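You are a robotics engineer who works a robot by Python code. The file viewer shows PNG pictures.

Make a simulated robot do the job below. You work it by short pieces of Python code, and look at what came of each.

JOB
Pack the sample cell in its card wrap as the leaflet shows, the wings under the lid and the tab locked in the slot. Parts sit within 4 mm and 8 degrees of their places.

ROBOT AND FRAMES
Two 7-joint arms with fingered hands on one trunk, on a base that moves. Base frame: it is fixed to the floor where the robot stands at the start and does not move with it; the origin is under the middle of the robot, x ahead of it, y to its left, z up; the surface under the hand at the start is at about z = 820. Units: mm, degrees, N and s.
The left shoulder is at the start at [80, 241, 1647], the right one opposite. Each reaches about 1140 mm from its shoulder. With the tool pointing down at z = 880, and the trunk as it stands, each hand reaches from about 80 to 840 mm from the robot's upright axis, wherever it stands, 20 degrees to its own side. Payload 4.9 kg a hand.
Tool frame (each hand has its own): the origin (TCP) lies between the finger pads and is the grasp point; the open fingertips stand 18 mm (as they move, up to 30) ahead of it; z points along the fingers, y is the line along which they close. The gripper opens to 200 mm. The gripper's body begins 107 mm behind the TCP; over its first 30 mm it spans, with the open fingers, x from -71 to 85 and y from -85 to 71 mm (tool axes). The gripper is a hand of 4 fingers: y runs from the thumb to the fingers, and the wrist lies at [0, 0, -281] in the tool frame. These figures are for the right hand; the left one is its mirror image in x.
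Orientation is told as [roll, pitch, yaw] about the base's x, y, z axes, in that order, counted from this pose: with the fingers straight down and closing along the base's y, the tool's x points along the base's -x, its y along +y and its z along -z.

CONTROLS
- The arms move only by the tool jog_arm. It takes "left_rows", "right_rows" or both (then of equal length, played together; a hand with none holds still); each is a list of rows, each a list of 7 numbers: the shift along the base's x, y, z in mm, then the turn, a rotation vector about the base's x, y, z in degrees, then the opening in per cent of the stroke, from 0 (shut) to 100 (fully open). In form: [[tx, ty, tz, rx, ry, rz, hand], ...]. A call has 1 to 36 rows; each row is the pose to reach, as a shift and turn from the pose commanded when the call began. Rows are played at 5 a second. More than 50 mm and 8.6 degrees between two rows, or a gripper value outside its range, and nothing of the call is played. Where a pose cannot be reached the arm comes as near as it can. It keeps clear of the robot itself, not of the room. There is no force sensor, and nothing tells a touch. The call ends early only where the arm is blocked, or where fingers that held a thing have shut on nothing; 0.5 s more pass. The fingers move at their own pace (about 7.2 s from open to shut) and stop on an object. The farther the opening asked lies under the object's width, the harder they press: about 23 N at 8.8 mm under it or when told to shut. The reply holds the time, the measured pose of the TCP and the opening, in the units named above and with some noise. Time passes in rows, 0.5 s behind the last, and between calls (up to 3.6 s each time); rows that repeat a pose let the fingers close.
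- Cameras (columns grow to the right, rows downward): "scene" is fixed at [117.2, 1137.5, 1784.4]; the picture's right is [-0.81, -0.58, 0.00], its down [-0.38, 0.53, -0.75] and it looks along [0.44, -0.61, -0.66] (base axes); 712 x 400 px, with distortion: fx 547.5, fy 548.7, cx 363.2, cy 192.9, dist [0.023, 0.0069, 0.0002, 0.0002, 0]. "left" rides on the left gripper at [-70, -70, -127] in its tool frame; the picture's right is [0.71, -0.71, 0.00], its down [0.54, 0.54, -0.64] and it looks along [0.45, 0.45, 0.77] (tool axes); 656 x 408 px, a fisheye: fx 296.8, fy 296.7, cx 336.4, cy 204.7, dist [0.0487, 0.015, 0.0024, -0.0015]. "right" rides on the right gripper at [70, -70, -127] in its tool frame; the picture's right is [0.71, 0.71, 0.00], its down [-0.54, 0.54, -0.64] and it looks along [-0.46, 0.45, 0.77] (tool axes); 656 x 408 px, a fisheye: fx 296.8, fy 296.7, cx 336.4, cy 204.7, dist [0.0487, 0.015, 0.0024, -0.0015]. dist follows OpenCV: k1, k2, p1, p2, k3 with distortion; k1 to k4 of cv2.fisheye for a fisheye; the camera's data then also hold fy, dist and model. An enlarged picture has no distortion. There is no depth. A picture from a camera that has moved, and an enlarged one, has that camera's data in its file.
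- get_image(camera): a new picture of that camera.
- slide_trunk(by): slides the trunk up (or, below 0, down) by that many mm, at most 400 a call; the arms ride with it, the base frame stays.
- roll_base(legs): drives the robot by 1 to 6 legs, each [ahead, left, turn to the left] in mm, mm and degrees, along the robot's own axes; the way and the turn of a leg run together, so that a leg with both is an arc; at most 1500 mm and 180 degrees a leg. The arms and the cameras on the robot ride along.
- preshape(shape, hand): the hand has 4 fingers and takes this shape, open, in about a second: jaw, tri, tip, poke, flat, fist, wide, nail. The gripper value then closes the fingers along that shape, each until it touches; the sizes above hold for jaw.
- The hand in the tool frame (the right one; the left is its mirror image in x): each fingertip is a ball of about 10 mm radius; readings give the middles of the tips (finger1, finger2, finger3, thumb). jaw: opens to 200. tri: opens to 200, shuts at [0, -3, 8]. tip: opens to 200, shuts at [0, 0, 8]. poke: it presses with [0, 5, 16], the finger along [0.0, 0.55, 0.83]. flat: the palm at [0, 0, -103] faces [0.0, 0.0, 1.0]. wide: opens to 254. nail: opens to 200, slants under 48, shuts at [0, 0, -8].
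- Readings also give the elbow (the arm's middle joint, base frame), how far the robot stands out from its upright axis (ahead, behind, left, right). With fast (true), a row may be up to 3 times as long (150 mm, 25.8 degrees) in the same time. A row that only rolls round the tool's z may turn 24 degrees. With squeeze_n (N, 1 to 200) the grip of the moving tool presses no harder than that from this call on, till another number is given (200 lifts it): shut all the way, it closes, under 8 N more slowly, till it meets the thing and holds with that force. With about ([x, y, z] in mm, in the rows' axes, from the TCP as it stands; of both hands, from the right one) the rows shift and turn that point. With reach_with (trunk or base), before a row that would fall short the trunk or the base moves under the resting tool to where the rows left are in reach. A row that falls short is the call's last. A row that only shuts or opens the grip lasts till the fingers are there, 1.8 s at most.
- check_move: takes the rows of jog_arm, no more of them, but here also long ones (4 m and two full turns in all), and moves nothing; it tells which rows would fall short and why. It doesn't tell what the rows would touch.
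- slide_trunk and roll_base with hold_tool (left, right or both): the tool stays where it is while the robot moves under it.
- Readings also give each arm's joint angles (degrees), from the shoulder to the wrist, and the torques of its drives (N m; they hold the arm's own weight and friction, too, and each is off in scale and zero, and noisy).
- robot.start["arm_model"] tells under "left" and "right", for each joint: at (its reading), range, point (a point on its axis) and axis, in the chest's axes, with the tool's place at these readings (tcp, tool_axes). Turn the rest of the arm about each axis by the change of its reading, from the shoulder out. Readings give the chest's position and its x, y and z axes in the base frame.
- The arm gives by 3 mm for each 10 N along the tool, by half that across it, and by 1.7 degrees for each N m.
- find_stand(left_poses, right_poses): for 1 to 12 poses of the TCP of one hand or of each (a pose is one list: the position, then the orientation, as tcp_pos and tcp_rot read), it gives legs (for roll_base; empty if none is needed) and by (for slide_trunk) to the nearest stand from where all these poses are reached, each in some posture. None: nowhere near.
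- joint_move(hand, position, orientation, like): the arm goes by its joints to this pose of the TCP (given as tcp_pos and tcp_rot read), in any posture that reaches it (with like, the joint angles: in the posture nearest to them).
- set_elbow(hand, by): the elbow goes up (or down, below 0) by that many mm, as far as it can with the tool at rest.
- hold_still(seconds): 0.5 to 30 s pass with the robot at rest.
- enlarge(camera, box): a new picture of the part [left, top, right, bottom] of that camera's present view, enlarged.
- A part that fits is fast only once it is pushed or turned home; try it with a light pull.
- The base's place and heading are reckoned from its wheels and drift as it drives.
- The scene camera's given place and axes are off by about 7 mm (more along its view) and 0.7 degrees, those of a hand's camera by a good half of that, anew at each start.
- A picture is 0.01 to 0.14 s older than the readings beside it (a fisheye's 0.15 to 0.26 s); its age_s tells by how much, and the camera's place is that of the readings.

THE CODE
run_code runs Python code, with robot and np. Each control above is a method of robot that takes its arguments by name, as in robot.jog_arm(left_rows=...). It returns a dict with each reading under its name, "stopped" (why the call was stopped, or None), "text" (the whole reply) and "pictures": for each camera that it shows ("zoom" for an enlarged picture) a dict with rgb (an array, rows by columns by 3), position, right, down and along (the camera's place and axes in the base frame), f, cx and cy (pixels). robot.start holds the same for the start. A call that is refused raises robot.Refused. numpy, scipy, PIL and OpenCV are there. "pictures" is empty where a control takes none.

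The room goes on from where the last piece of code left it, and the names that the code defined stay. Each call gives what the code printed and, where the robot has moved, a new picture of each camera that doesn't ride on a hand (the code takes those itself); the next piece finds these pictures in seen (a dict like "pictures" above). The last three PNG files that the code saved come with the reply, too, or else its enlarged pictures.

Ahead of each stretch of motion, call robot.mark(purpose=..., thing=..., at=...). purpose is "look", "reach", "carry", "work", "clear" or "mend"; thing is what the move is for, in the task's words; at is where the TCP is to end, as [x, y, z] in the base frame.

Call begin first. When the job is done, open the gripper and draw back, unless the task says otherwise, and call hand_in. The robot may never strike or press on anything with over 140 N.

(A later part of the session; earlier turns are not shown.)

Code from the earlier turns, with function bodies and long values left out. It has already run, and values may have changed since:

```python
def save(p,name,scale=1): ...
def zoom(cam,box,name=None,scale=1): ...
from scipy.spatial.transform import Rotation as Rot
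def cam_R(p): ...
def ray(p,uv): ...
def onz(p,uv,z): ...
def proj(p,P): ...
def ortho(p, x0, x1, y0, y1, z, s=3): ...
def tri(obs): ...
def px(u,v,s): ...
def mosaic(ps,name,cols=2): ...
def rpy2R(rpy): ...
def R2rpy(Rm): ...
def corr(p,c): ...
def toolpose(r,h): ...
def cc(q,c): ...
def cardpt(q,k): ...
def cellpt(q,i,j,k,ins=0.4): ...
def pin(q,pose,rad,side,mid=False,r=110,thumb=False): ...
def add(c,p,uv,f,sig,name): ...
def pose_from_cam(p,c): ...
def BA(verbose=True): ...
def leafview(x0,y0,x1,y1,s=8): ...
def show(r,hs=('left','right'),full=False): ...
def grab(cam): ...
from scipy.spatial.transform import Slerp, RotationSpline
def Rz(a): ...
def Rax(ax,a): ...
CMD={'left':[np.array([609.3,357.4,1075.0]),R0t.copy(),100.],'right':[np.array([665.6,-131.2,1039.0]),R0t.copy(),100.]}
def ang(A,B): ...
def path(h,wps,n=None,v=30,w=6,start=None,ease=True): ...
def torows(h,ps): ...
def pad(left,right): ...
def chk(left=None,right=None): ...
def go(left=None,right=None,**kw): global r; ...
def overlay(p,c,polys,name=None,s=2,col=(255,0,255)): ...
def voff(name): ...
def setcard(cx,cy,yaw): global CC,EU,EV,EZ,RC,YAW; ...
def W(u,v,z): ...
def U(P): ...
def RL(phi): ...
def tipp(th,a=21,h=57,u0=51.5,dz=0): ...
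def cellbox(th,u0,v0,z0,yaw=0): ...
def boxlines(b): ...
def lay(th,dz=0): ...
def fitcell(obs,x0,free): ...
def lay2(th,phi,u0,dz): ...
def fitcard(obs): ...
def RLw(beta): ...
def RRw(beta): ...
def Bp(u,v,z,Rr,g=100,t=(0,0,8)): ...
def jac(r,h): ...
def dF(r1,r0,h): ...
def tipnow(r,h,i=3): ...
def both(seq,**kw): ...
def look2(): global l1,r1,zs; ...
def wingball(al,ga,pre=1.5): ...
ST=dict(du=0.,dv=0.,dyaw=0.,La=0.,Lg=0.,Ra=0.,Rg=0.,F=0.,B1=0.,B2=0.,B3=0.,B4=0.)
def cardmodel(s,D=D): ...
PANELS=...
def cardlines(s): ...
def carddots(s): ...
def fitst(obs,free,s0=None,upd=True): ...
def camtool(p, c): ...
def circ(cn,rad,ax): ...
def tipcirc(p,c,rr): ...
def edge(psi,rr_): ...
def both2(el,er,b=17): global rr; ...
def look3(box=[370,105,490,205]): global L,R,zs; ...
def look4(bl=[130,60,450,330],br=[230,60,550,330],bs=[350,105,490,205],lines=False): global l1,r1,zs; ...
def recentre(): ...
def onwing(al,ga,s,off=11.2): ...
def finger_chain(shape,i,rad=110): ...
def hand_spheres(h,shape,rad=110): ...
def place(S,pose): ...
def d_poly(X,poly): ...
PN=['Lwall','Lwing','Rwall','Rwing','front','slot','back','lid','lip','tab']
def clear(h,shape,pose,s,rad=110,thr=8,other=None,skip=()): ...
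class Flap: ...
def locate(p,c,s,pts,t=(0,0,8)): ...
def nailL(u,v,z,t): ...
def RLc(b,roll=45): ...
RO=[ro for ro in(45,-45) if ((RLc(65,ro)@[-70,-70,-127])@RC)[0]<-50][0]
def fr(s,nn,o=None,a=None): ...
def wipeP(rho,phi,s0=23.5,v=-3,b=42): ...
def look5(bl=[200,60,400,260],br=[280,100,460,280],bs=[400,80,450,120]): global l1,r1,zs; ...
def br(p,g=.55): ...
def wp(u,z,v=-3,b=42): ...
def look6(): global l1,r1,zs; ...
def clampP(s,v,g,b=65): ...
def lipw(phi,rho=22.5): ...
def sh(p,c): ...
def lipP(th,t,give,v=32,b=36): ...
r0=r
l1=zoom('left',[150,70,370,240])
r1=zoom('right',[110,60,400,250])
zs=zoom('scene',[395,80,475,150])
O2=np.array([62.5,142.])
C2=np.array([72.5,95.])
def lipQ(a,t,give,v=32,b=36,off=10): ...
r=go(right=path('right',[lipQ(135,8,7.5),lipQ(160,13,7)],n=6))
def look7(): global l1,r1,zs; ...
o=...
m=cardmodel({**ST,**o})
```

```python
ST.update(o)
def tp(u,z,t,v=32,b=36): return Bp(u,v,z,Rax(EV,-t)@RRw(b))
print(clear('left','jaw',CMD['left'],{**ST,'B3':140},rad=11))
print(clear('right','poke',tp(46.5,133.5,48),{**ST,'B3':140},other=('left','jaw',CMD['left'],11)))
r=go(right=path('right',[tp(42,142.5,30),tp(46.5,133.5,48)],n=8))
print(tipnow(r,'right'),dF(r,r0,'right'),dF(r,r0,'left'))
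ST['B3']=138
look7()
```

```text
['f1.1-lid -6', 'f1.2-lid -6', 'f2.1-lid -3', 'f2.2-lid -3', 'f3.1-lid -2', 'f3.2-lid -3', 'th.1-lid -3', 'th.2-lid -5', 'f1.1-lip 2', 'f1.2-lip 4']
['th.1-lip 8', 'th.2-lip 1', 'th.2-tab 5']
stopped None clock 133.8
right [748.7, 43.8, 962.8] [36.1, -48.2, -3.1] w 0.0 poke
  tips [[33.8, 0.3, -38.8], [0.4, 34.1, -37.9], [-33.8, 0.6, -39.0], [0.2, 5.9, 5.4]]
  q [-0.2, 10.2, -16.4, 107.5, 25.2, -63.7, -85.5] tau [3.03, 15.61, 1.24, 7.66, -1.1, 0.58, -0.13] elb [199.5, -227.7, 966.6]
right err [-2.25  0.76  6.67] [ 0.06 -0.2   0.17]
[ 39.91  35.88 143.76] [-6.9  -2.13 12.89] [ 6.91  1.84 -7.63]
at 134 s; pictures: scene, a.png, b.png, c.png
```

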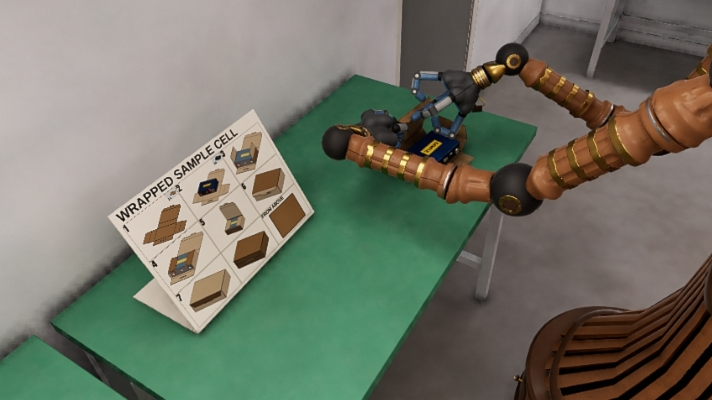

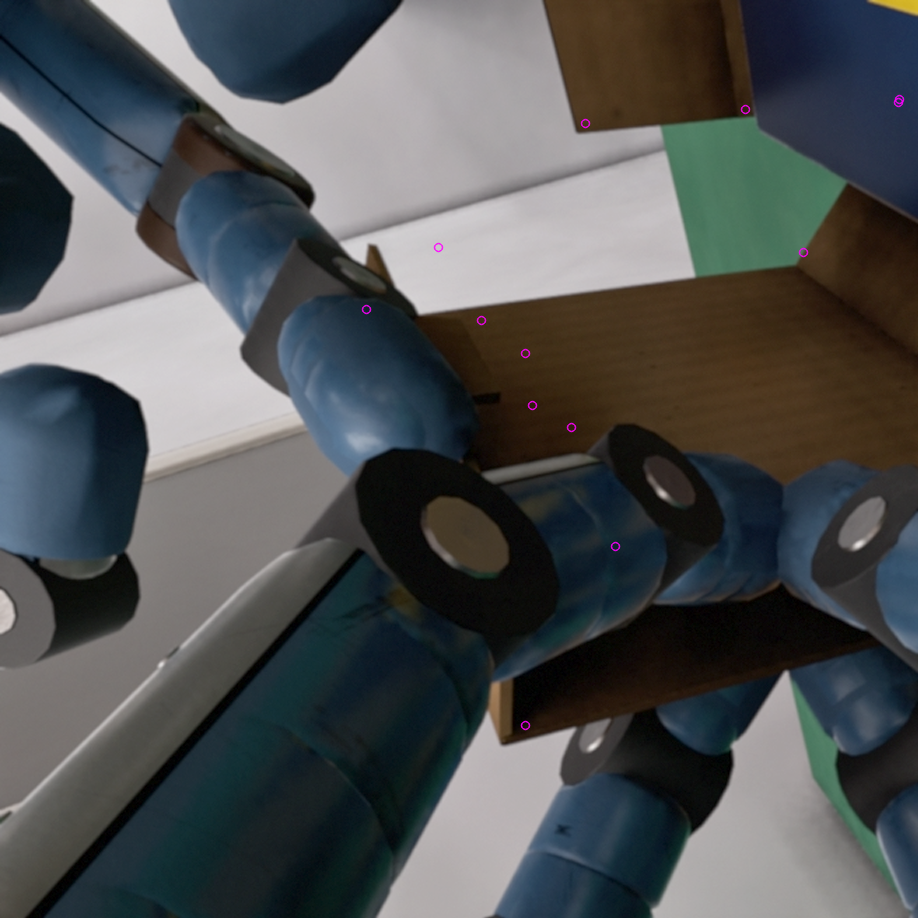

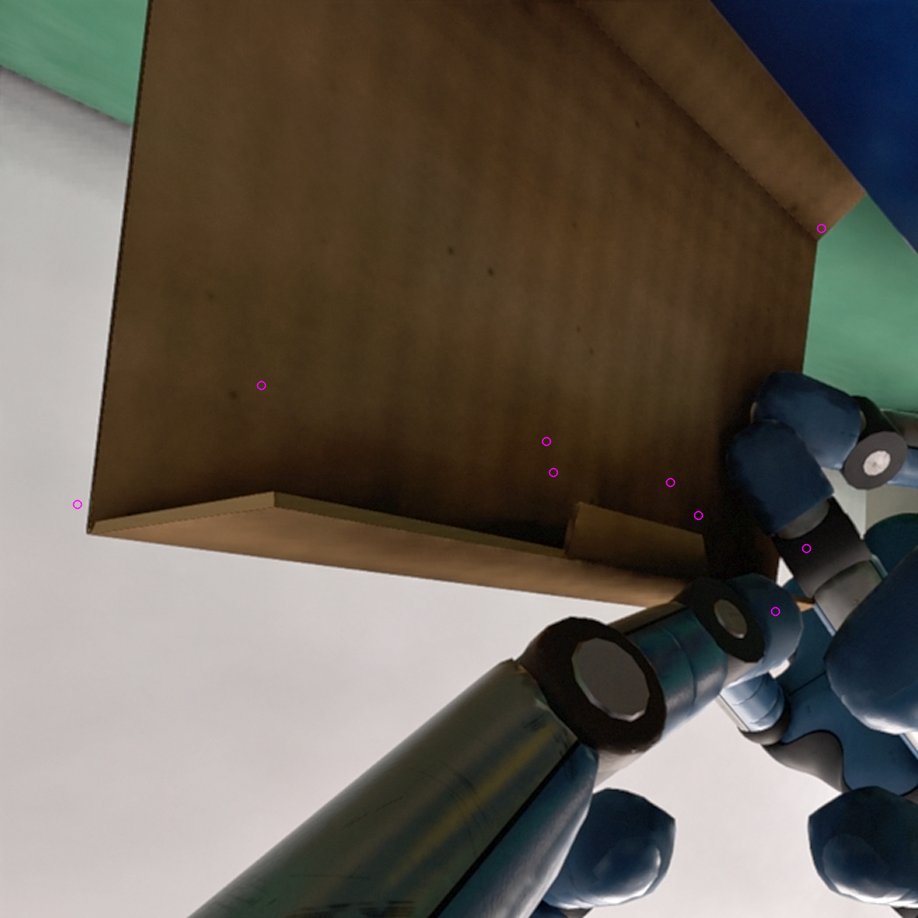

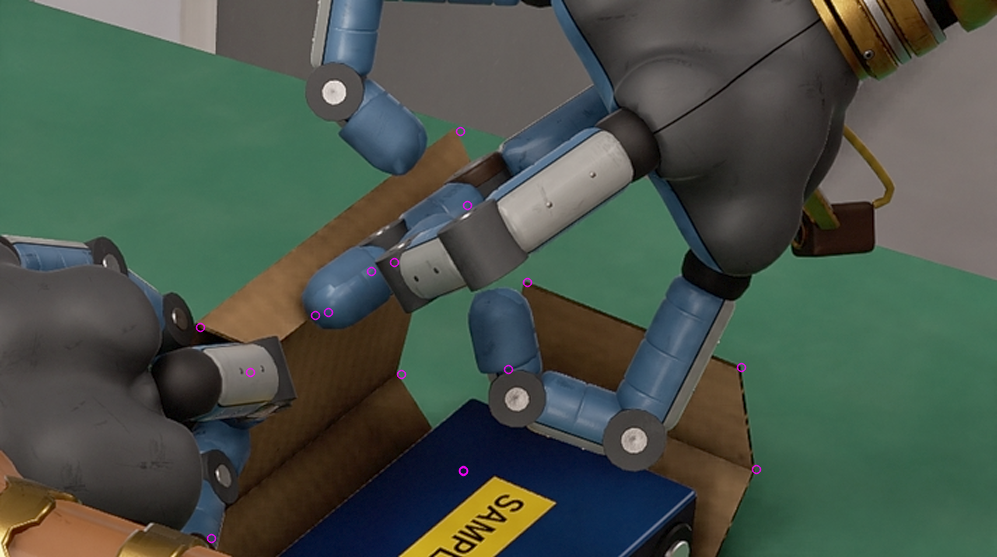

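```python
o=fitst([(l1,'L',1.4,{'lipR':(372,245),'bkR':(798,265),'lidL':(506,741),'Rw_b':(578,132),'tabL':(499,398)}),
(r1,'R',1.4,{'lipR':(274,499),'lidR':(91,528),'bkL':(818,240),'tabR':(578,503),'tabR0':(568,555),'lipL':(815,603)}),
(zs,'S',1.4,{'lidL':(202,327),'lidR':(459,134),'bkR':(400,374),'Rw_b':(528,284),'Rw_f':(743,368),'Rc_f':(756,470)})],['du','dv','dyaw','B1','B2','B3','B4'],s0={**ST,'B3':100},upd=False)
m=cardmodel({**ST,**o})
for k in['bkL','lidL','lipL','tabL']: print(k,U(m[k]))
for i in range(4): print(tipnow(r,'left',i))
z1=zoom('right',[290,190,390,280],'a.png',1.3)
```

```text
{'du': -0.31, 'dv': -0.82, 'dyaw': 0.68, 'B1': 46.04, 'B2': 52.69, 'B3': 105.33, 'B4': 90.69} res [-0.  -1.2 -0.3 -0.5  0.8  0.8 -0.1  1.1  0.  -0.4  0.3 -0.  -0.5 -0.4  0.4  0.3 -0.4  0.5 -0.3 -0.2  0.6 -0.5 -0.8  0.5 -0.2 -0.8  0.6  0.6 -0.2 -0.3 -0.2 -0.3  0.4
 -0.1] voff [ 0.6  0.2  0.3 -2.1  0.3 -2.6 -1.7 -1.5 -2.9]
bkL [83.23 79.18 31.6 ]
lidL [ 66.05  78.97 143.48]
lipL [ 44.75  66.22 133.9 ]
tabL [ 49.22  16.97 125.46]
[ 64.54  57.86 102.54]
[ 80.78  58.96 105.38]
[83.48 64.23 90.53]
[67.1  63.62 89.23]
at 134 s; pictures: a.png
```

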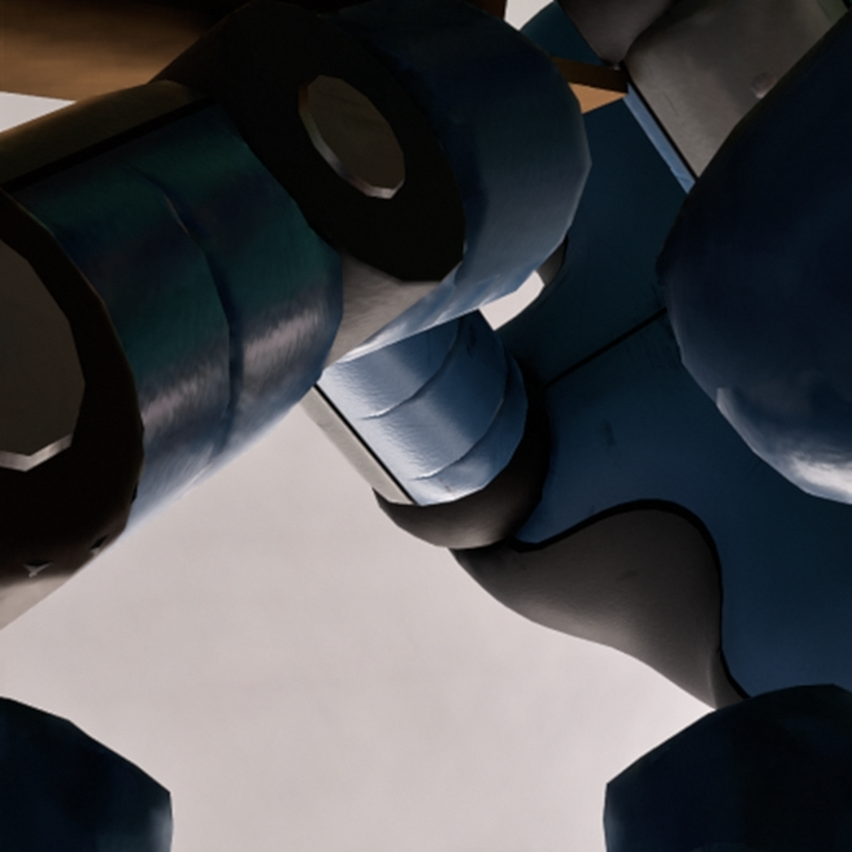

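```python
ST.update(o);ST['La']=40
def minlip(pose,rad=11):
    S,N=hand_spheres('left','jaw',rad);X=place(S,pose);out=[]
    for b3 in(90,105,120,135,145):
        m=cardmodel({**ST,'B3':b3});p=PANELS[PN.index('lip')]
        out.append((d_poly(X[:,:3],[m[k] for k in p])-X[:,3]).min())
    return np.round(out,1)
for s_,v_,b_ in[(-47.5,60,65),(-47.5,70,65),(-55,70,65),(-55,70,75),(-52,70,80),(-58,68,75),(-60,68,65),(-55,68,85)]:
    p=clampP(s_,v_,0,b_);print(s_,v_,b_,minlip(p),[x for x in clear('left','jaw',p,ST,rad=11) if 'lid' not in x and 'lip' not in x], U(p[0]+p[1]@[0,0,-281]).round())
```

```text
-47.5 60 65 [6.9 5.4 4.1 2.8 1.8] [] [ 57. 322. 221.]
-47.5 70 65 [13.8 13.1 12.1 10.1  6.6] [] [ 57. 332. 221.]
-55 70 65 [18.5 17.5 16.3 15.3 13.1] [] [ 58. 332. 213.]
-55 70 75 [25.1 24.3 23.  17.7 14.5] ['th.1-Lwing 4'] [ 64. 349. 166.]
-52 70 80 [26.  25.3 21.4 15.8 12.3] ['th.0-Lwing 8', 'th.1-Lwing 3'] [ 67. 355. 145.]
-58 68 75 [26.1 25.  23.4 19.9 16.6] ['th.0-Lwing 7', 'th.1-Lwing 2'] [ 65. 347. 163.]
-60 68 65 [20.1 19.  17.7 16.1 15.3] ['th.1-Lwing 5'] [ 58. 330. 208.]
-55 68 85 [30.4 29.3 24.3 18.4 15. ] ['th.0-Lwing 4', 'th.1-Lwing 0'] [ 71. 356. 117.]
at 134 s; pictures: none, as the robot has not moved
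```

```python
z1=zoom('right',[340,178,390,222]);overlay(z1,'R',[],'a.png',1.2)
z2=zoom('scene',[405,112,430,137]);overlay(z2,'S',carddots(ST),'b.png',1.6)
S_,N_=hand_spheres('left','jaw',11);X=place(S_,CMD['left'])
z3=zoom('right',[310,140,420,250]);overlay(z3,'R',[X[i:i+1,:3] for i in range(len(X)) if N_[i][:2]=='f1']+carddots(ST),'c.png',1.2)
```

```text
at 134 s; pictures: a.png, b.png, c.png
```

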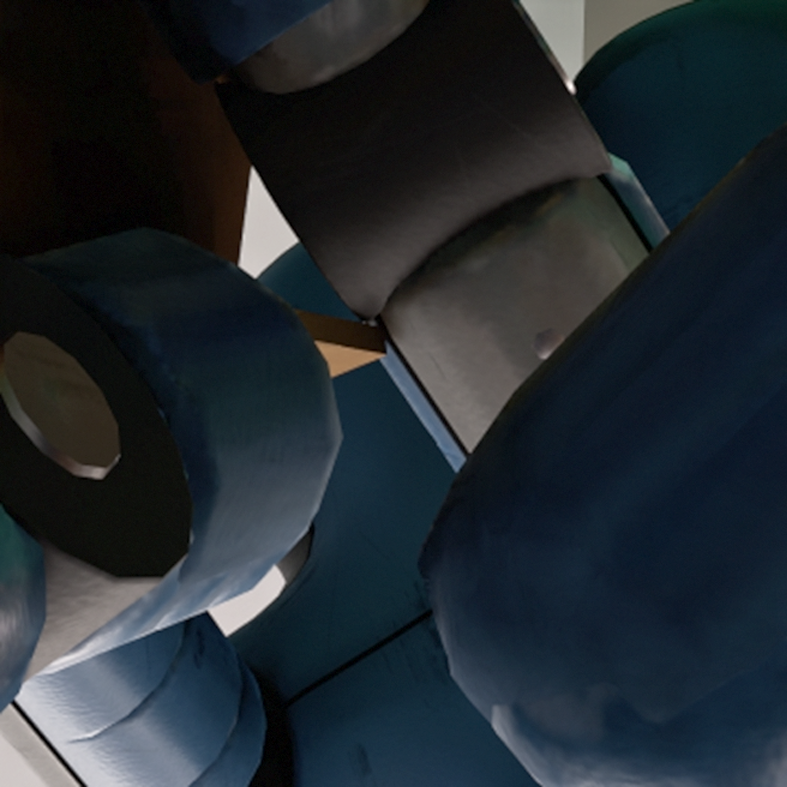

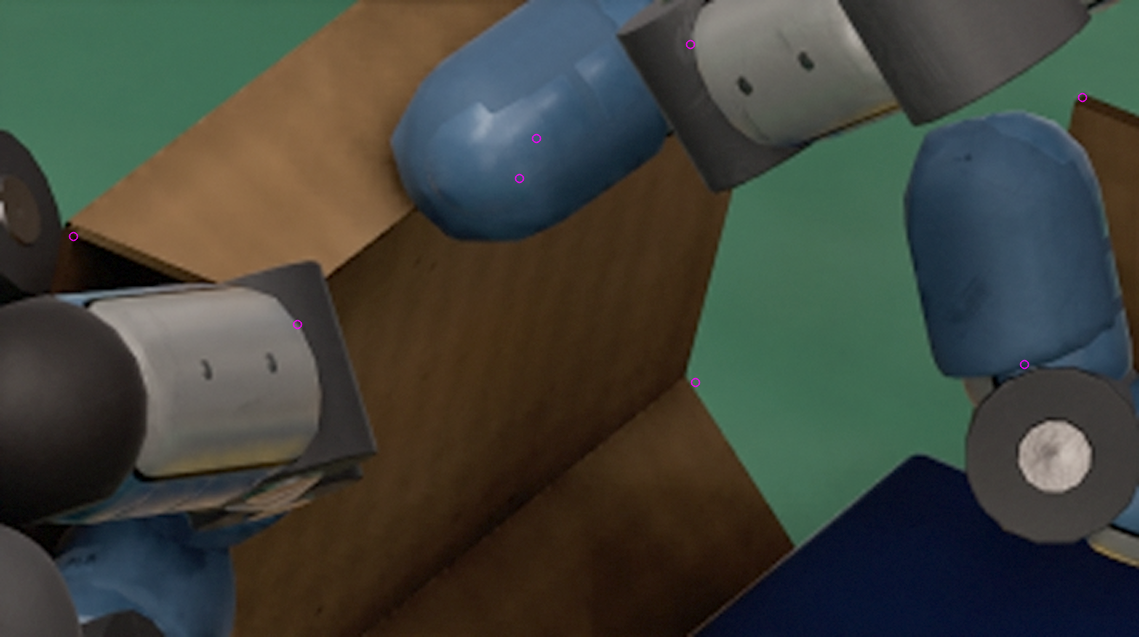

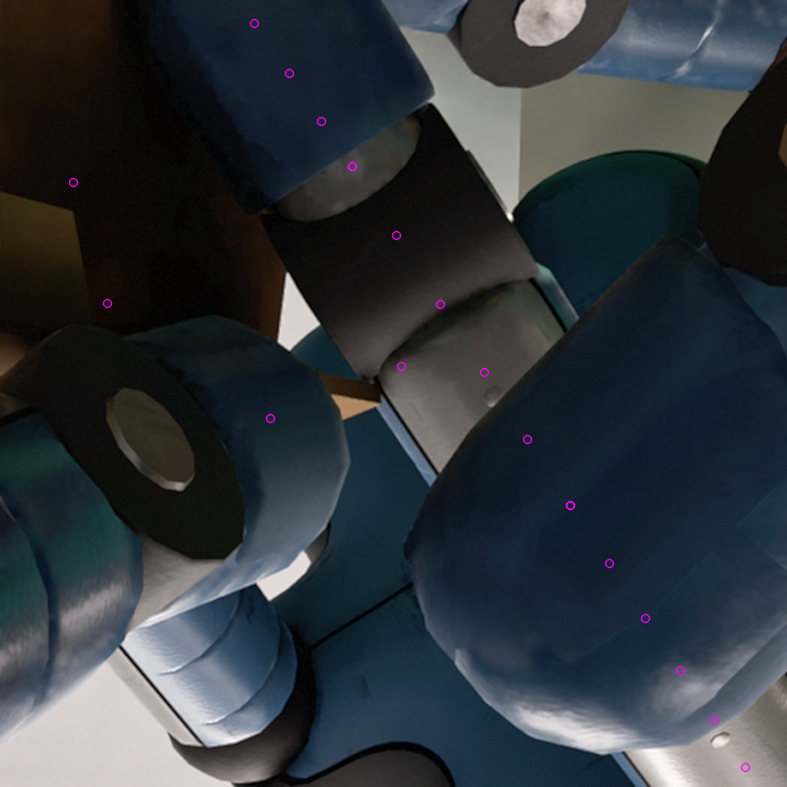

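```python
pc=clampP(-54,69,0,67);print(minlip(pc),[x for x in clear('left','jaw',pc,ST,rad=17) if 'lid' not in x and 'lip' not in x])
robot.mark(purpose='mend',thing='lid (shift the grip clear of the lip)',at=list(map(float,pc[0])))
PR=path('right',[tp(41,146,38),tp(37,157,30),tp(37.5,164.5,25)],n=6)
L0=CMD['left'];PL=[[L0[0],L0[1],0]]*4+[[L0[0],L0[1],7]]*2+[[p[0],p[1],7] for p in path('left',[pc],n=4)]+[pc]
r=go(left=PL,right=PR)
print(tipnow(r,'right'),dF(r,r0,'right'),dF(r,r0,'left'))
ST.update(B3=60,B1=50,B2=48)
look7()
```

```text
[18.5 17.5 16.3 15.  12.2] ['th.1-Lwing 2']
stopped None clock 137.5
left [786.1, 89.7, 914.0] [62.3, -33.0, -163.7] w 5.4 jaw
  tips [[-10.6, -0.2, 7.8], [0.3, 12.0, 7.7], [10.0, -0.2, 7.7], [-0.1, -11.0, 8.1]]
  q [7.3, 35.5, 2.6, 56.3, 65.5, -99.0, -55.9] tau [1.4, 29.12, 1.37, 13.11, 1.66, -0.31, -0.02] elb [371.2, 280.9, 1055.1]
right [743.7, 44.8, 989.5] [36.1, -24.8, -3.1] w 0.0 poke
  tips [[33.8, 0.3, -38.8], [0.4, 34.1, -37.9], [-33.8, 0.6, -39.0], [0.2, 0.6, 7.7]]
  q [-1.1, 22.4, -14.7, 103.0, 31.6, -88.4, -69.1] tau [1.91, 25.24, 2.12, 13.07, 0.37, 1.06, -0.21] elb [285.8, -230.8, 998.0]
left err [-0.03 -0.51 -0.52] [ 0.18 -0.05  0.14]
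right err [-0.34  1.37  0.83] [0.1  0.19 0.14]
[ 36.62  33.68 165.79] [-2.82 -1.8   4.46] [0.99 1.51 0.01]
at 138 s; pictures: scene, a.png, b.png, c.png
```

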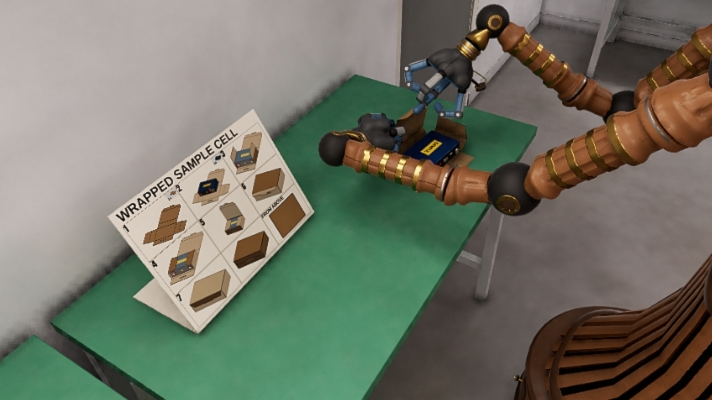

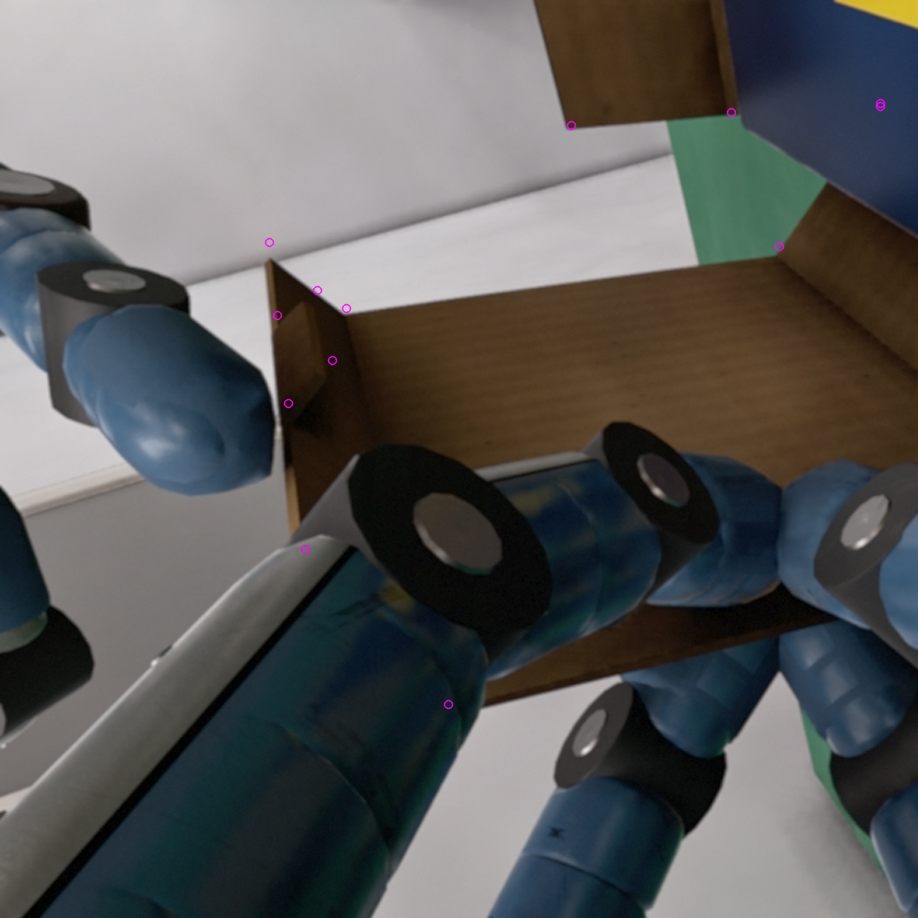

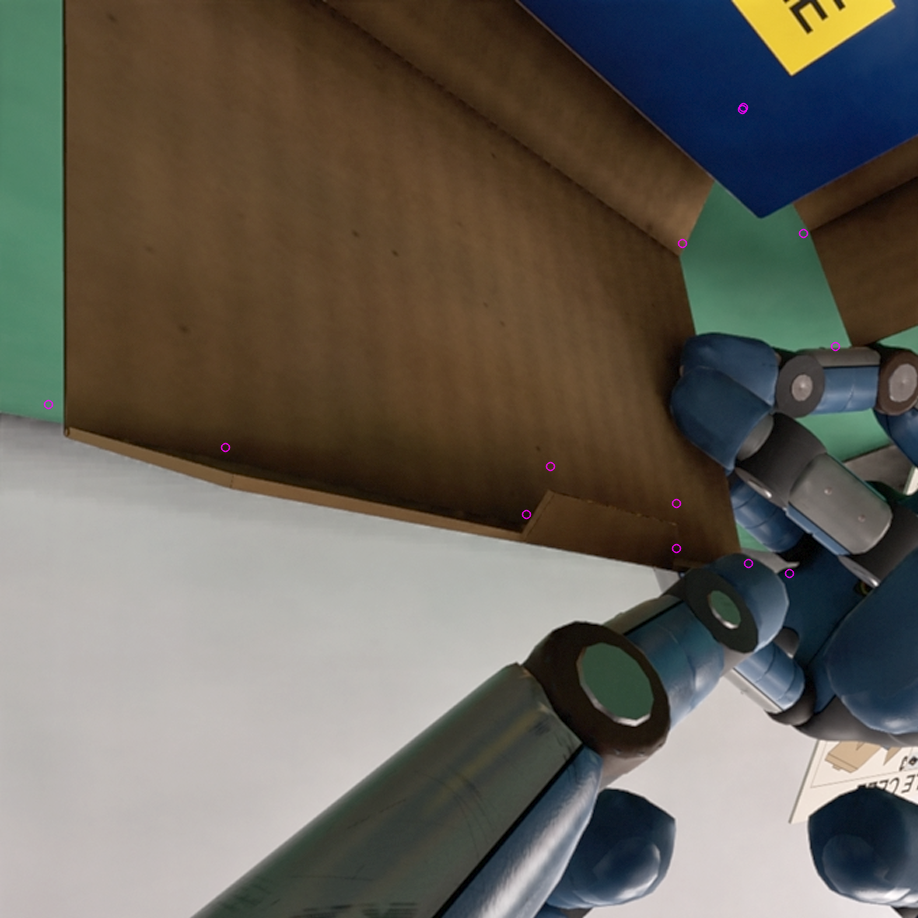

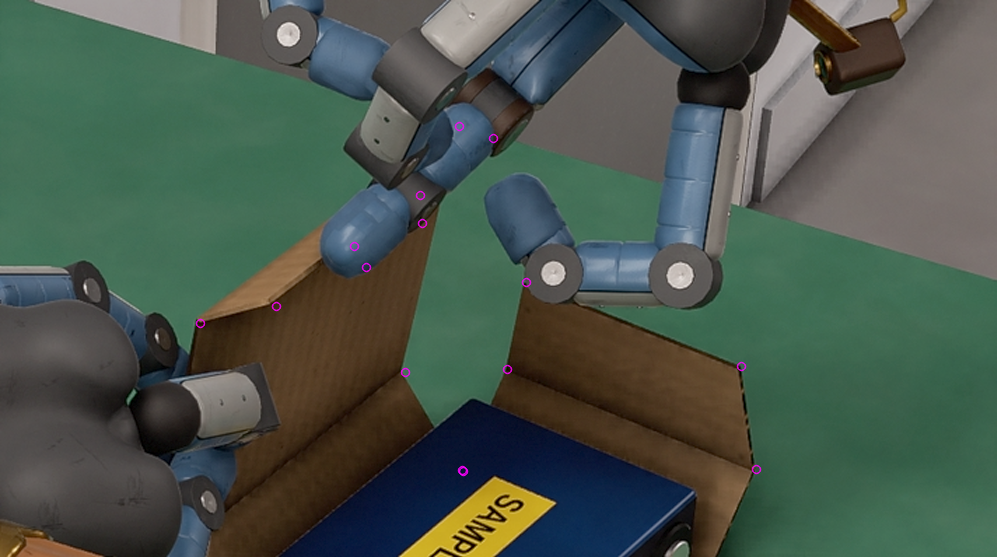

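```python
robot.mark(purpose='work',thing='lip of the lid (crease it)',at=list(map(float,tp(48,131,48)[0])))
r=go(right=path('right',[tp(41.5,164,25),tp(40.5,152,28),tp(42.5,140.5,37),tp(48,131,48)],n=11))
print(tipnow(r,'right'),dF(r,r0,'right'),dF(r,r0,'left'))
ST.update(B3=135,B1=47,B2=52)
look7()
```

```text
stopped None clock 140.2
right [752.7, 46.0, 956.5] [35.7, -47.8, -3.1] w 0.0 poke
  tips [[33.8, 0.3, -38.8], [0.4, 34.1, -37.9], [-33.8, 0.6, -39.0], [0.4, -1.0, 9.3]]
  q [-0.2, 10.5, -16.6, 106.5, 24.8, -63.2, -85.2] tau [3.41, 18.92, 2.19, 12.75, -0.33, 1.45, 0.05] elb [201.1, -228.2, 964.3]
right err [0.25 3.05 2.87] [-0.19  0.21 -0.12]
[ 49.02  34.98 132.44] [-1.4   1.33  4.25] [ 4.44  0.3  -1.37]
at 140 s; pictures: scene, a.png, b.png, c.png
```

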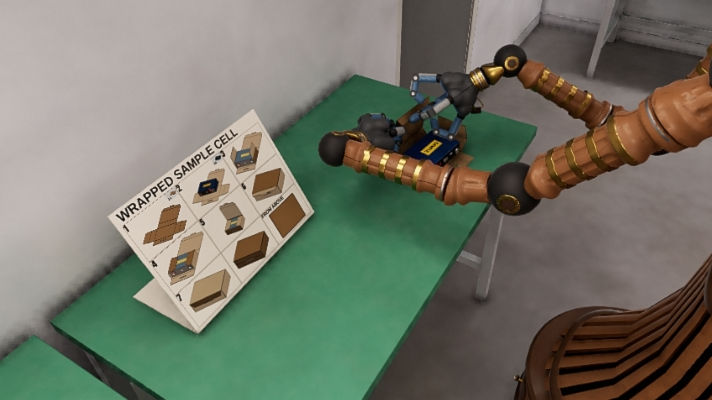

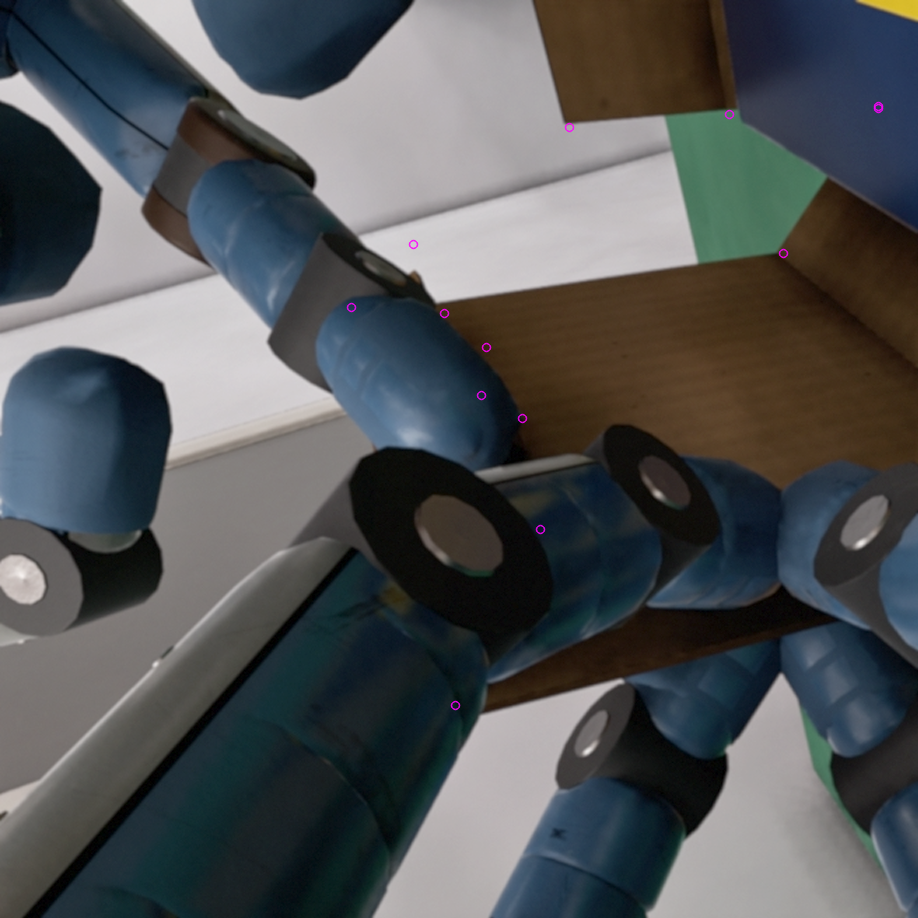

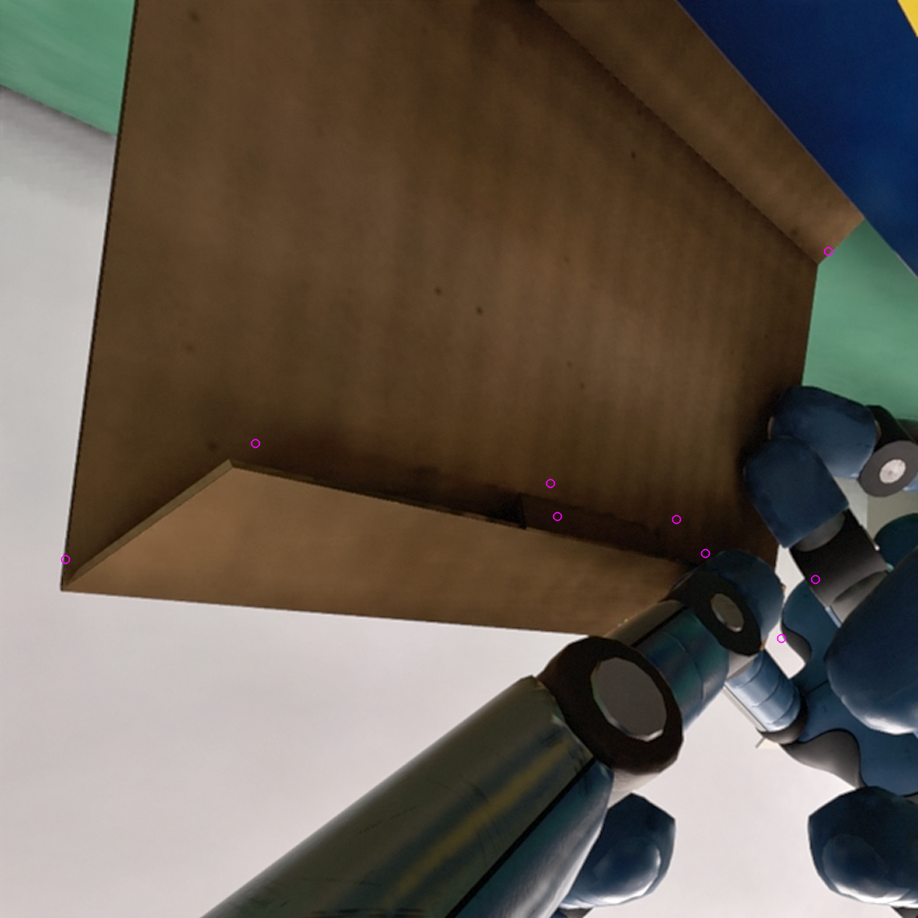

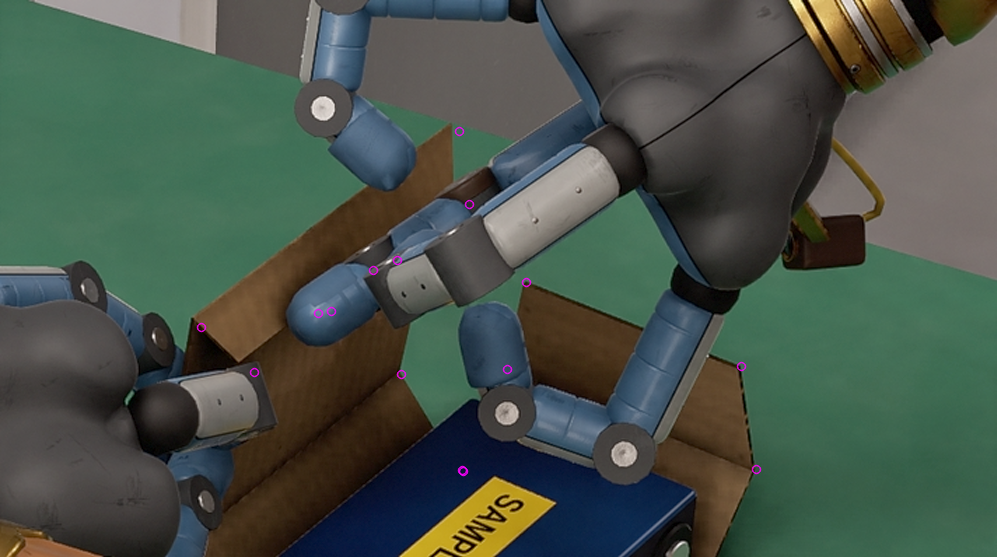

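```python
o=fitst([(l1,'L',1.4,{'lipR':(415,271),'bkR':(779,254),'Rw_b':(566,122)}),
(r1,'R',1.4,{'lipR':(231,463),'lidR':(63,585),'bkL':(818,264),'tabR':(523,494),'tabR0':(525,526)}),
(zs,'S',1.4,{'lidL':(192,318),'lidR':(451,124),'lipL':(237,361),'Rw_f':(741,368),'Rc_f':(755,470)})],['du','dv','dyaw','B1','B2','B3','B4'],upd=False)
m=cardmodel({**ST,**o})
for k in['bkL','lidL','lipL','tabL']: print(k,U(m[k]))
```

```text
{'du': 0.38, 'dv': -0.16, 'dyaw': 0.13, 'B1': 48.73, 'B2': 47.78, 'B3': 142.87, 'B4': 84.78} res [ 0.4 -0.2 -0.3 -0.9 -0.   1.   0.5 -0.2 -0.8 -0.3  0.2  0.2 -0.1 -0.1  0.5  0.  -1.1 -0.1  0.2 -0.4  0.3  0.8 -0.  -0.3  0.2  0.1] voff [ 0.2  0.3 -0.1  0.5 -1.4 -1.1 -2.1 -0.7 -2.7]
bkL [83.2  79.03 32.97]
lidL [ 70.36  79.   145.44]
lipL [ 58.42  66.47 125.22]
tabL [ 66.07  17.19 119.77]
at 140 s; pictures: none, as the robot has not moved
```

```python
ST.update(du=0,dv=0,dyaw=0,B1=51,B2=47,B3=88,B4=85,La=42)
def RF(b): return Rz(-90)@RRw(b)
def fp(u,z,b,v=0): return Bp(u,v,z,RF(b))
def rot2(a): a=np.radians(a);return np.array([[np.cos(a),-np.sin(a)],[np.sin(a),np.cos(a)]])
def hookP(th,b,pre,sg,v=0):
    t=np.radians(th);d=np.array([np.cos(t),-np.sin(t)]);nn=np.array([np.sin(t),np.cos(t)])
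    e=np.array([-55.2,2.0])-41.4*d;p=e-rot2(b-17)@[2.5,-10.3]+pre*d+sg*nn
    return fp(p[0],p[1],b,v)
for b_,u_,v_ in[(45,-5,35),(50,0,40),(40,-10,35),(55,5,40)]:
    pl=Bp(u_,v_,55,RLc(b_,RO),0);print(b_,u_,v_,clear('left','jaw',pl,ST,rad=10,thr=10))
    for th,b in[(0,17),(20,24),(40,38),(60,50),(80,55),(97,55)]:
        p=hookP(th,b,0,0);print('   ',th,b,U(p[0]+p[1]@[0,0,8]).round(),[x for x in clear('right','poke',p,{**ST,'F':th},other=('left','jaw',pl,10),skip=('th.2',))])
```

```text
45 -5 35 ['f3.0-Lwing -4', 'f3.1-Lwing -1', 'th.0-Lwing -4', 'th.1-Lwing -1', 'f2.0-lip 3', 'f3.2-cell 0', 'th.2-cell 0']
    0 17 [-99.   0.  12.] []
    20 24 [-98.  -0.  26.] []
    40 38 [-93.   0.  37.] []
    60 50 [-84.   0.  45.] []
    80 55 [-71.   0.  49.] []
    97 55 [-58.  -0.  50.] []
50 0 40 ['f3.0-Lwing -10', 'f3.1-Lwing -7', 'th.0-Lwing -10', 'th.1-Lwing -7', 'f2.0-lip 9', 'f3.2-cell -0', 'th.2-cell -0']
    0 17 [-99.   0.  12.] []
    20 24 [-98.  -0.  26.] []
    40 38 [-93.   0.  37.] []
    60 50 [-84.   0.  45.] []
    80 55 [-71.   0.  49.] []
    97 55 [-58.  -0.  50.] []
40 -10 35 ['f3.0-Lwing 2', 'f3.1-Lwing 3', 'th.0-Lwing 2', 'th.1-Lwing 3', 'f2.0-lip 6', 'f1.2-cell 10', 'f2.2-cell 10', 'f3.2-cell 1', 'th.2-cell 1']
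    0 17 [-99.   0.  12.] []
    20 24 [-98.  -0.  26.] []
    40 38 [-93.   0.  37.] []
    60 50 [-84.   0.  45.] []
    80 55 [-71.   0.  49.] []
    97 55 [-58.  -0.  50.] []
55 5 40 ['f3.0-Lwing -10', 'f3.1-Lwing -8', 'th.0-Lwing -10', 'th.1-Lwing -8', 'f3.2-cell -1', 'th.2-cell -1']
    0 17 [-99.   0.  12.] []
    20 24 [-98.  -0.  26.] []
    40 38 [-93.   0.  37.] []
    60 50 [-84.   0.  45.] []
    80 55 [-71.   0.  49.] []
    97 55 [-58.  -0.  50.] []
at 140 s; pictures: none, as the robot has not moved
```

```python
for b_,u_,v_ in[(38,-18,15),(40,-18,10),(35,-22,15),(42,-18,5),(36,-22,20)]:
    pl=Bp(u_,v_,50,RLc(b_,RO),0);print(b_,u_,v_,[x for x in clear('left','jaw',pl,ST,rad=10,thr=14) if 'cell' not in x])
    print('    ',[x for th,b in[(0,17),(20,24),(40,38),(60,50),(80,55),(97,55)] for x in clear('right','poke',hookP(th,b,6,3),{**ST,'F':th},other=('left','jaw',pl,10),skip=('th.2',),thr=12) if 'other' in x])
```

```text
38 -18 15 ['f3.0-Lwing 14', 'th.0-Lwing 14', 'body-lip 13', 'f2.0-lip 12']
     ['body-other_f1.1 10', 'f1.0-other_f1.1 18', 'f2.0-other_f1.1 4', 'f2.1-other_f1.1 1', 'f2.2-other_f1.1 9', 'body-other_f1.1 16', 'f1.0-other_f1.1 18', 'f2.0-other_f1.1 6', 'f2.1-other_f1.1 3', 'f2.2-other_f1.1 11', 'f2.0-other_f1.0 14', 'f2.1-other_f1.0 8', 'f2.2-other_f1.0 13', 'f2.0-other_f1.0 22', 'f2.1-other_f1.0 14', 'f2.2-other_f1.0 14', 'f2.1-other_f1.0 11', 'f2.2-other_f1.0 11', 'f2.0-other_f1.0 20', 'f2.1-other_f1.0 6', 'f2.2-other_f1.0 6']
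40 -18 10 ['f3.0-Lwing 14', 'body-lip 11', 'f2.0-lip 12']
     ['body-other_f1.1 8', 'f1.0-other_f1.1 15', 'f2.0-other_f1.1 1', 'f2.1-other_f1.1 -2', 'f2.2-other_f1.1 7', 'body-other_f1.1 15', 'f1.0-other_f1.1 15', 'f2.0-other_f1.1 4', 'f2.1-other_f1.1 -0', 'f2.2-other_f1.1 8', 'f2.0-other_f1.0 12', 'f2.1-other_f1.0 5', 'f2.2-other_f1.0 10', 'f2.0-other_f1.0 20', 'f2.1-other_f1.0 12', 'f2.2-other_f1.0 12', 'f2.0-other_f1.0 21', 'f2.1-other_f1.0 8', 'f2.2-other_f1.0 8', 'f1.1-other_f1.0 21', 'f1.2-other_f1.0 21', 'f2.0-other_f1.0 18', 'f2.1-other_f1.0 3', 'f2.2-other_f1.0 3']
35 -22 15 ['body-lip 12']
     ['body-other_f1.1 3', 'f1.0-other_f1.1 14', 'f2.0-other_f1.1 2', 'f2.1-other_f1.1 -1', 'f2.2-other_f1.1 5', 'body-other_f1.1 9', 'f1.0-other_f1.1 14', 'f2.0-other_f1.1 5', 'f2.1-other_f1.1 -0', 'f2.2-other_f1.1 7', 'body-other_f1.0 22', 'f2.0-other_f1.0 9', 'f2.1-other_f1.0 3', 'f2.2-other_f1.0 8', 'f2.0-other_f1.0 16', 'f2.1-other_f1.0 9', 'f2.2-other_f1.0 9', 'f2.0-other_f1.0 16', 'f2.1-other_f1.0 6', 'f2.2-other_f1.0 6', 'f1.1-other_f1.0 19', 'f1.2-other_f1.0 19', 'f2.0-other_f1.0 15', 'f2.1-other_f1.0 1', 'f2.2-other_f1.0 1']
42 -18 5 ['f3.0-Lwing 14', 'body-lip 9', 'f2.0-lip 12']
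     ['body-other_f1.1 7', 'f1.0-other_f1.1 12', 'f2.0-other_f1.1 -1', 'f2.1-other_f1.1 -6', 'f2.2-other_f1.1 6', 'body-other_f1.1 14', 'f1.0-other_f1.1 12', 'f2.0-other_f1.1 2', 'f2.1-other_f1.1 -3', 'f2.2-other_f1.1 6', 'f2.0-other_f1.0 10', 'f2.1-other_f1.0 3', 'f2.2-other_f1.0 8', 'f2.0-other_f1.0 19', 'f2.1-other_f1.0 10', 'f2.2-other_f1.0 10', 'f2.0-other_f1.0 20', 'f2.1-other_f1.0 6', 'f2.2-other_f1.0 6', 'f1.1-other_f1.0 19', 'f1.2-other_f1.0 19', 'f2.0-other_f1.0 17', 'f2.1-other_f1.0 0', 'f2.2-other_f1.0 0']
36 -22 20 ['f3.0-Lwing 13']
     ['body-other_f1.1 10', 'f1.0-other_f1.1 20', 'f2.0-other_f1.1 7', 'f2.1-other_f1.1 5', 'f2.2-other_f1.1 8', 'body-other_f1.1 15', 'f1.0-other_f1.1 19', 'f2.0-other_f1.1 10', 'f2.1-other_f1.1 6', 'f2.2-other_f1.1 12', 'f2.0-other_f1.0 15', 'f2.1-other_f1.0 9', 'f2.2-other_f1.0 13', 'f2.0-other_f1.0 22', 'f2.1-other_f1.0 13', 'f2.2-other_f1.0 14', 'f2.1-other_f1.0 11', 'f2.2-other_f1.0 11', 'f1.1-other_f1.0 21', 'f1.2-other_f1.0 21', 'f2.0-other_f1.0 21', 'f2.1-other_f1.0 7', 'f2.2-other_f1.0 7']
at 140 s; pictures: none, as the robot has not moved
```

```python
def slerpR(a,b,t): return Slerp([0,1],Rot.from_matrix([a,b]))(t).as_matrix()
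Ra=CMD['right'][1]
PR=path('right',[tp(28,146,48)],n=3,ease=False)
PR+=path('right',[Bp(-30,15,140,slerpR(Ra,RF(17),.3)),Bp(-92,-14,75,slerpR(Ra,RF(17),.75)),fp(-107,26,17,-22)],start=PR[-1],w=7)
L0=CMD['left'];Lb=U(L0[0]+L0[1]@[0,0,8]);print(Lb)
RP=RLc(36,RO)
PL=[[L0[0],L0[1],0]]*2+[[L0[0],L0[1],7]]*2
PL+=path('left',[Bp(Lb[0]-2,Lb[1]+32,Lb[2]+17,L0[1],7),Bp(25,108,115,slerpR(L0[1],RP,.35),5),Bp(-18,70,100,slerpR(L0[1],RP,.7),0),Bp(-20,24,68,RP,0)],start=PL[-1],n=len(PR)-4)
def sweep(PL,PR,sl='jaw',sr='poke',st=None,thr=8,wide=100,skipL=(),skipR=()):
    st=st or ST
    for i in range(max(len(PL),len(PR))):
        a=PL[min(i,len(PL)-1)];b=PR[min(i,len(PR)-1)];s=st[min(i,len(st)-1)] if isinstance(st,list) else st
        ra=10+a[2]*(1.27 if sl=='wide' else 1);rb=10+b[2]*(1.27 if sr=='wide' else 1)
        x=clear('left',sl,a,s,rad=ra,thr=thr,skip=skipL);y=clear('right',sr,b,s,rad=rb,thr=thr,other=('left',sl,a,ra),skip=skipR)
        if x or y: print(i,'L',x,'R',y)
sweep(PL,PR);chk(PL,PR)
```

```text
[74.62 69.   93.13]
0 L ['f1.1-lid -2', 'f1.2-lid -6', 'f2.1-lid -0', 'f2.2-lid -3', 'f3.1-lid 4', 'f3.2-lid -3', 'th.1-lid 3', 'th.2-lid -5'] R ['th.1-lip -5', 'th.2-lip -5', 'th.1-tab -5', 'th.2-tab -6']
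1 L ['f1.1-lid -2', 'f1.2-lid -6', 'f2.1-lid -0', 'f2.2-lid -3', 'f3.1-lid 4', 'f3.2-lid -3', 'th.1-lid 3', 'th.2-lid -5'] R ['th.1-lip 2', 'th.2-lip -2', 'th.1-tab 2', 'th.2-tab -0']
2 L ['th.1-Lwing 2', 'f1.1-lid 1', 'f1.2-lid -1', 'f2.1-lid 3', 'f2.2-lid 1', 'f3.2-lid 2', 'th.1-lid 7', 'th.2-lid -0'] R ['th.2-lip 4', 'th.2-tab 6']
3 L ['th.1-Lwing 2', 'f1.1-lid 1', 'f1.2-lid -1', 'f2.1-lid 3', 'f2.2-lid 1', 'f3.2-lid 2', 'th.1-lid 7', 'th.2-lid -0'] R []
4 L ['f1.1-lid 6', 'f1.2-lid -1', 'f2.1-lid 7', 'f2.2-lid 2', 'f3.2-lid 3', 'th.2-lid 0'] R []
5 L ['f1.2-lid -0', 'f2.2-lid 3', 'f3.2-lid 6', 'th.2-lid 4'] R []
6 L ['f1.2-lid 4', 'f2.2-lid 6'] R []
23 every row is in reach
left fingertips at the last pose, as now bent (base frame): [[681.0, 38.0, 890.0], [697.0, 37.0, 890.0], [697.0, 49.0, 882.0], [681.0, 51.0, 882.0]]
right fingertips at the last pose, as now bent (base frame): [[588.0, 38.0, 890.0], [619.0, 3.0, 899.0], [584.0, -30.0, 890.0], [599.0, 4.0, 845.0]]
at 140 s; pictures: scene
```

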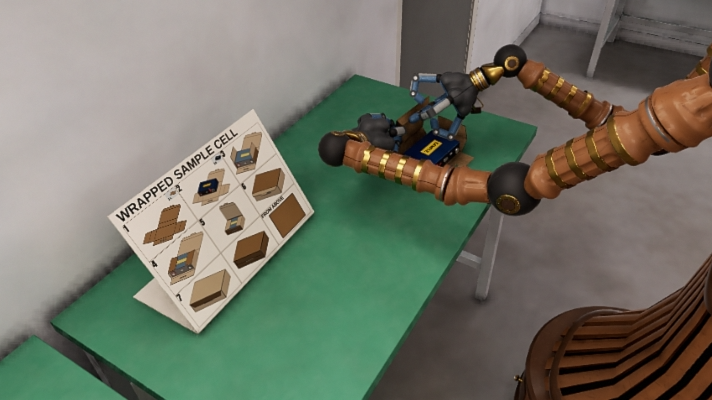

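```python
PL=PL[:3]+[PL[2]]+PL[3:]
sweep(PL[7:],PR[7:],st={**ST,'La':50})
robot.mark(purpose='reach',thing='front wall of the card wrap',at=list(map(float,PR[-1][0])))
r=go(left=PL,right=PR);rc=r
ST['La']=49
l1=robot.get_image(camera='left')['pictures']['left'];r1=robot.get_image(camera='right')['pictures']['right'];zs=zoom('scene',[380,80,500,190])
overlay(l1,'L',carddots(ST),'a.png',1.8);overlay(r1,'R',carddots(ST),'b.png',1.8);overlay(zs,'S',carddots(ST),'c.png',1.6)
```

```text
0 L ['f1.2-lid 4', 'f2.2-lid 6'] R []
stopped None clock 145.7
left [688.1, 48.3, 893.7] [27.4, -24.9, -144.4] w 0.0 jaw
  tips [[-11.6, 0.3, 9.4], [0.1, 11.3, 9.8], [10.3, -0.1, 8.8], [0.4, -10.1, 10.2]]
  q [3.7, 23.9, -8.6, 88.6, 41.7, -106.5, -29.8] tau [1.1, 24.28, 1.93, 13.69, 1.21, 0.23, -0.07] elb [302.3, 249.4, 1002.6]
right [596.9, 3.7, 853.1] [16.8, -0.2, -93.3] w 0.0 poke
  tips [[33.8, 0.3, -38.8], [0.4, 34.1, -37.9], [-33.8, 0.6, -39.0], [0.1, 0.7, 7.5]]
  q [-15.2, 10.1, -16.6, 108.9, -7.2, -104.4, 32.5] tau [2.68, 18.0, 0.32, 13.09, -0.65, 0.29, -0.08] elb [189.0, -199.3, 962.0]
left err [-1.34  0.42  0.93] [-0.35  0.17 -0.09]
right err [-0.51  1.45  1.15] [-0.19  0.21 -0.1 ]
at 146 s; pictures: scene, a.png, b.png, c.png
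```

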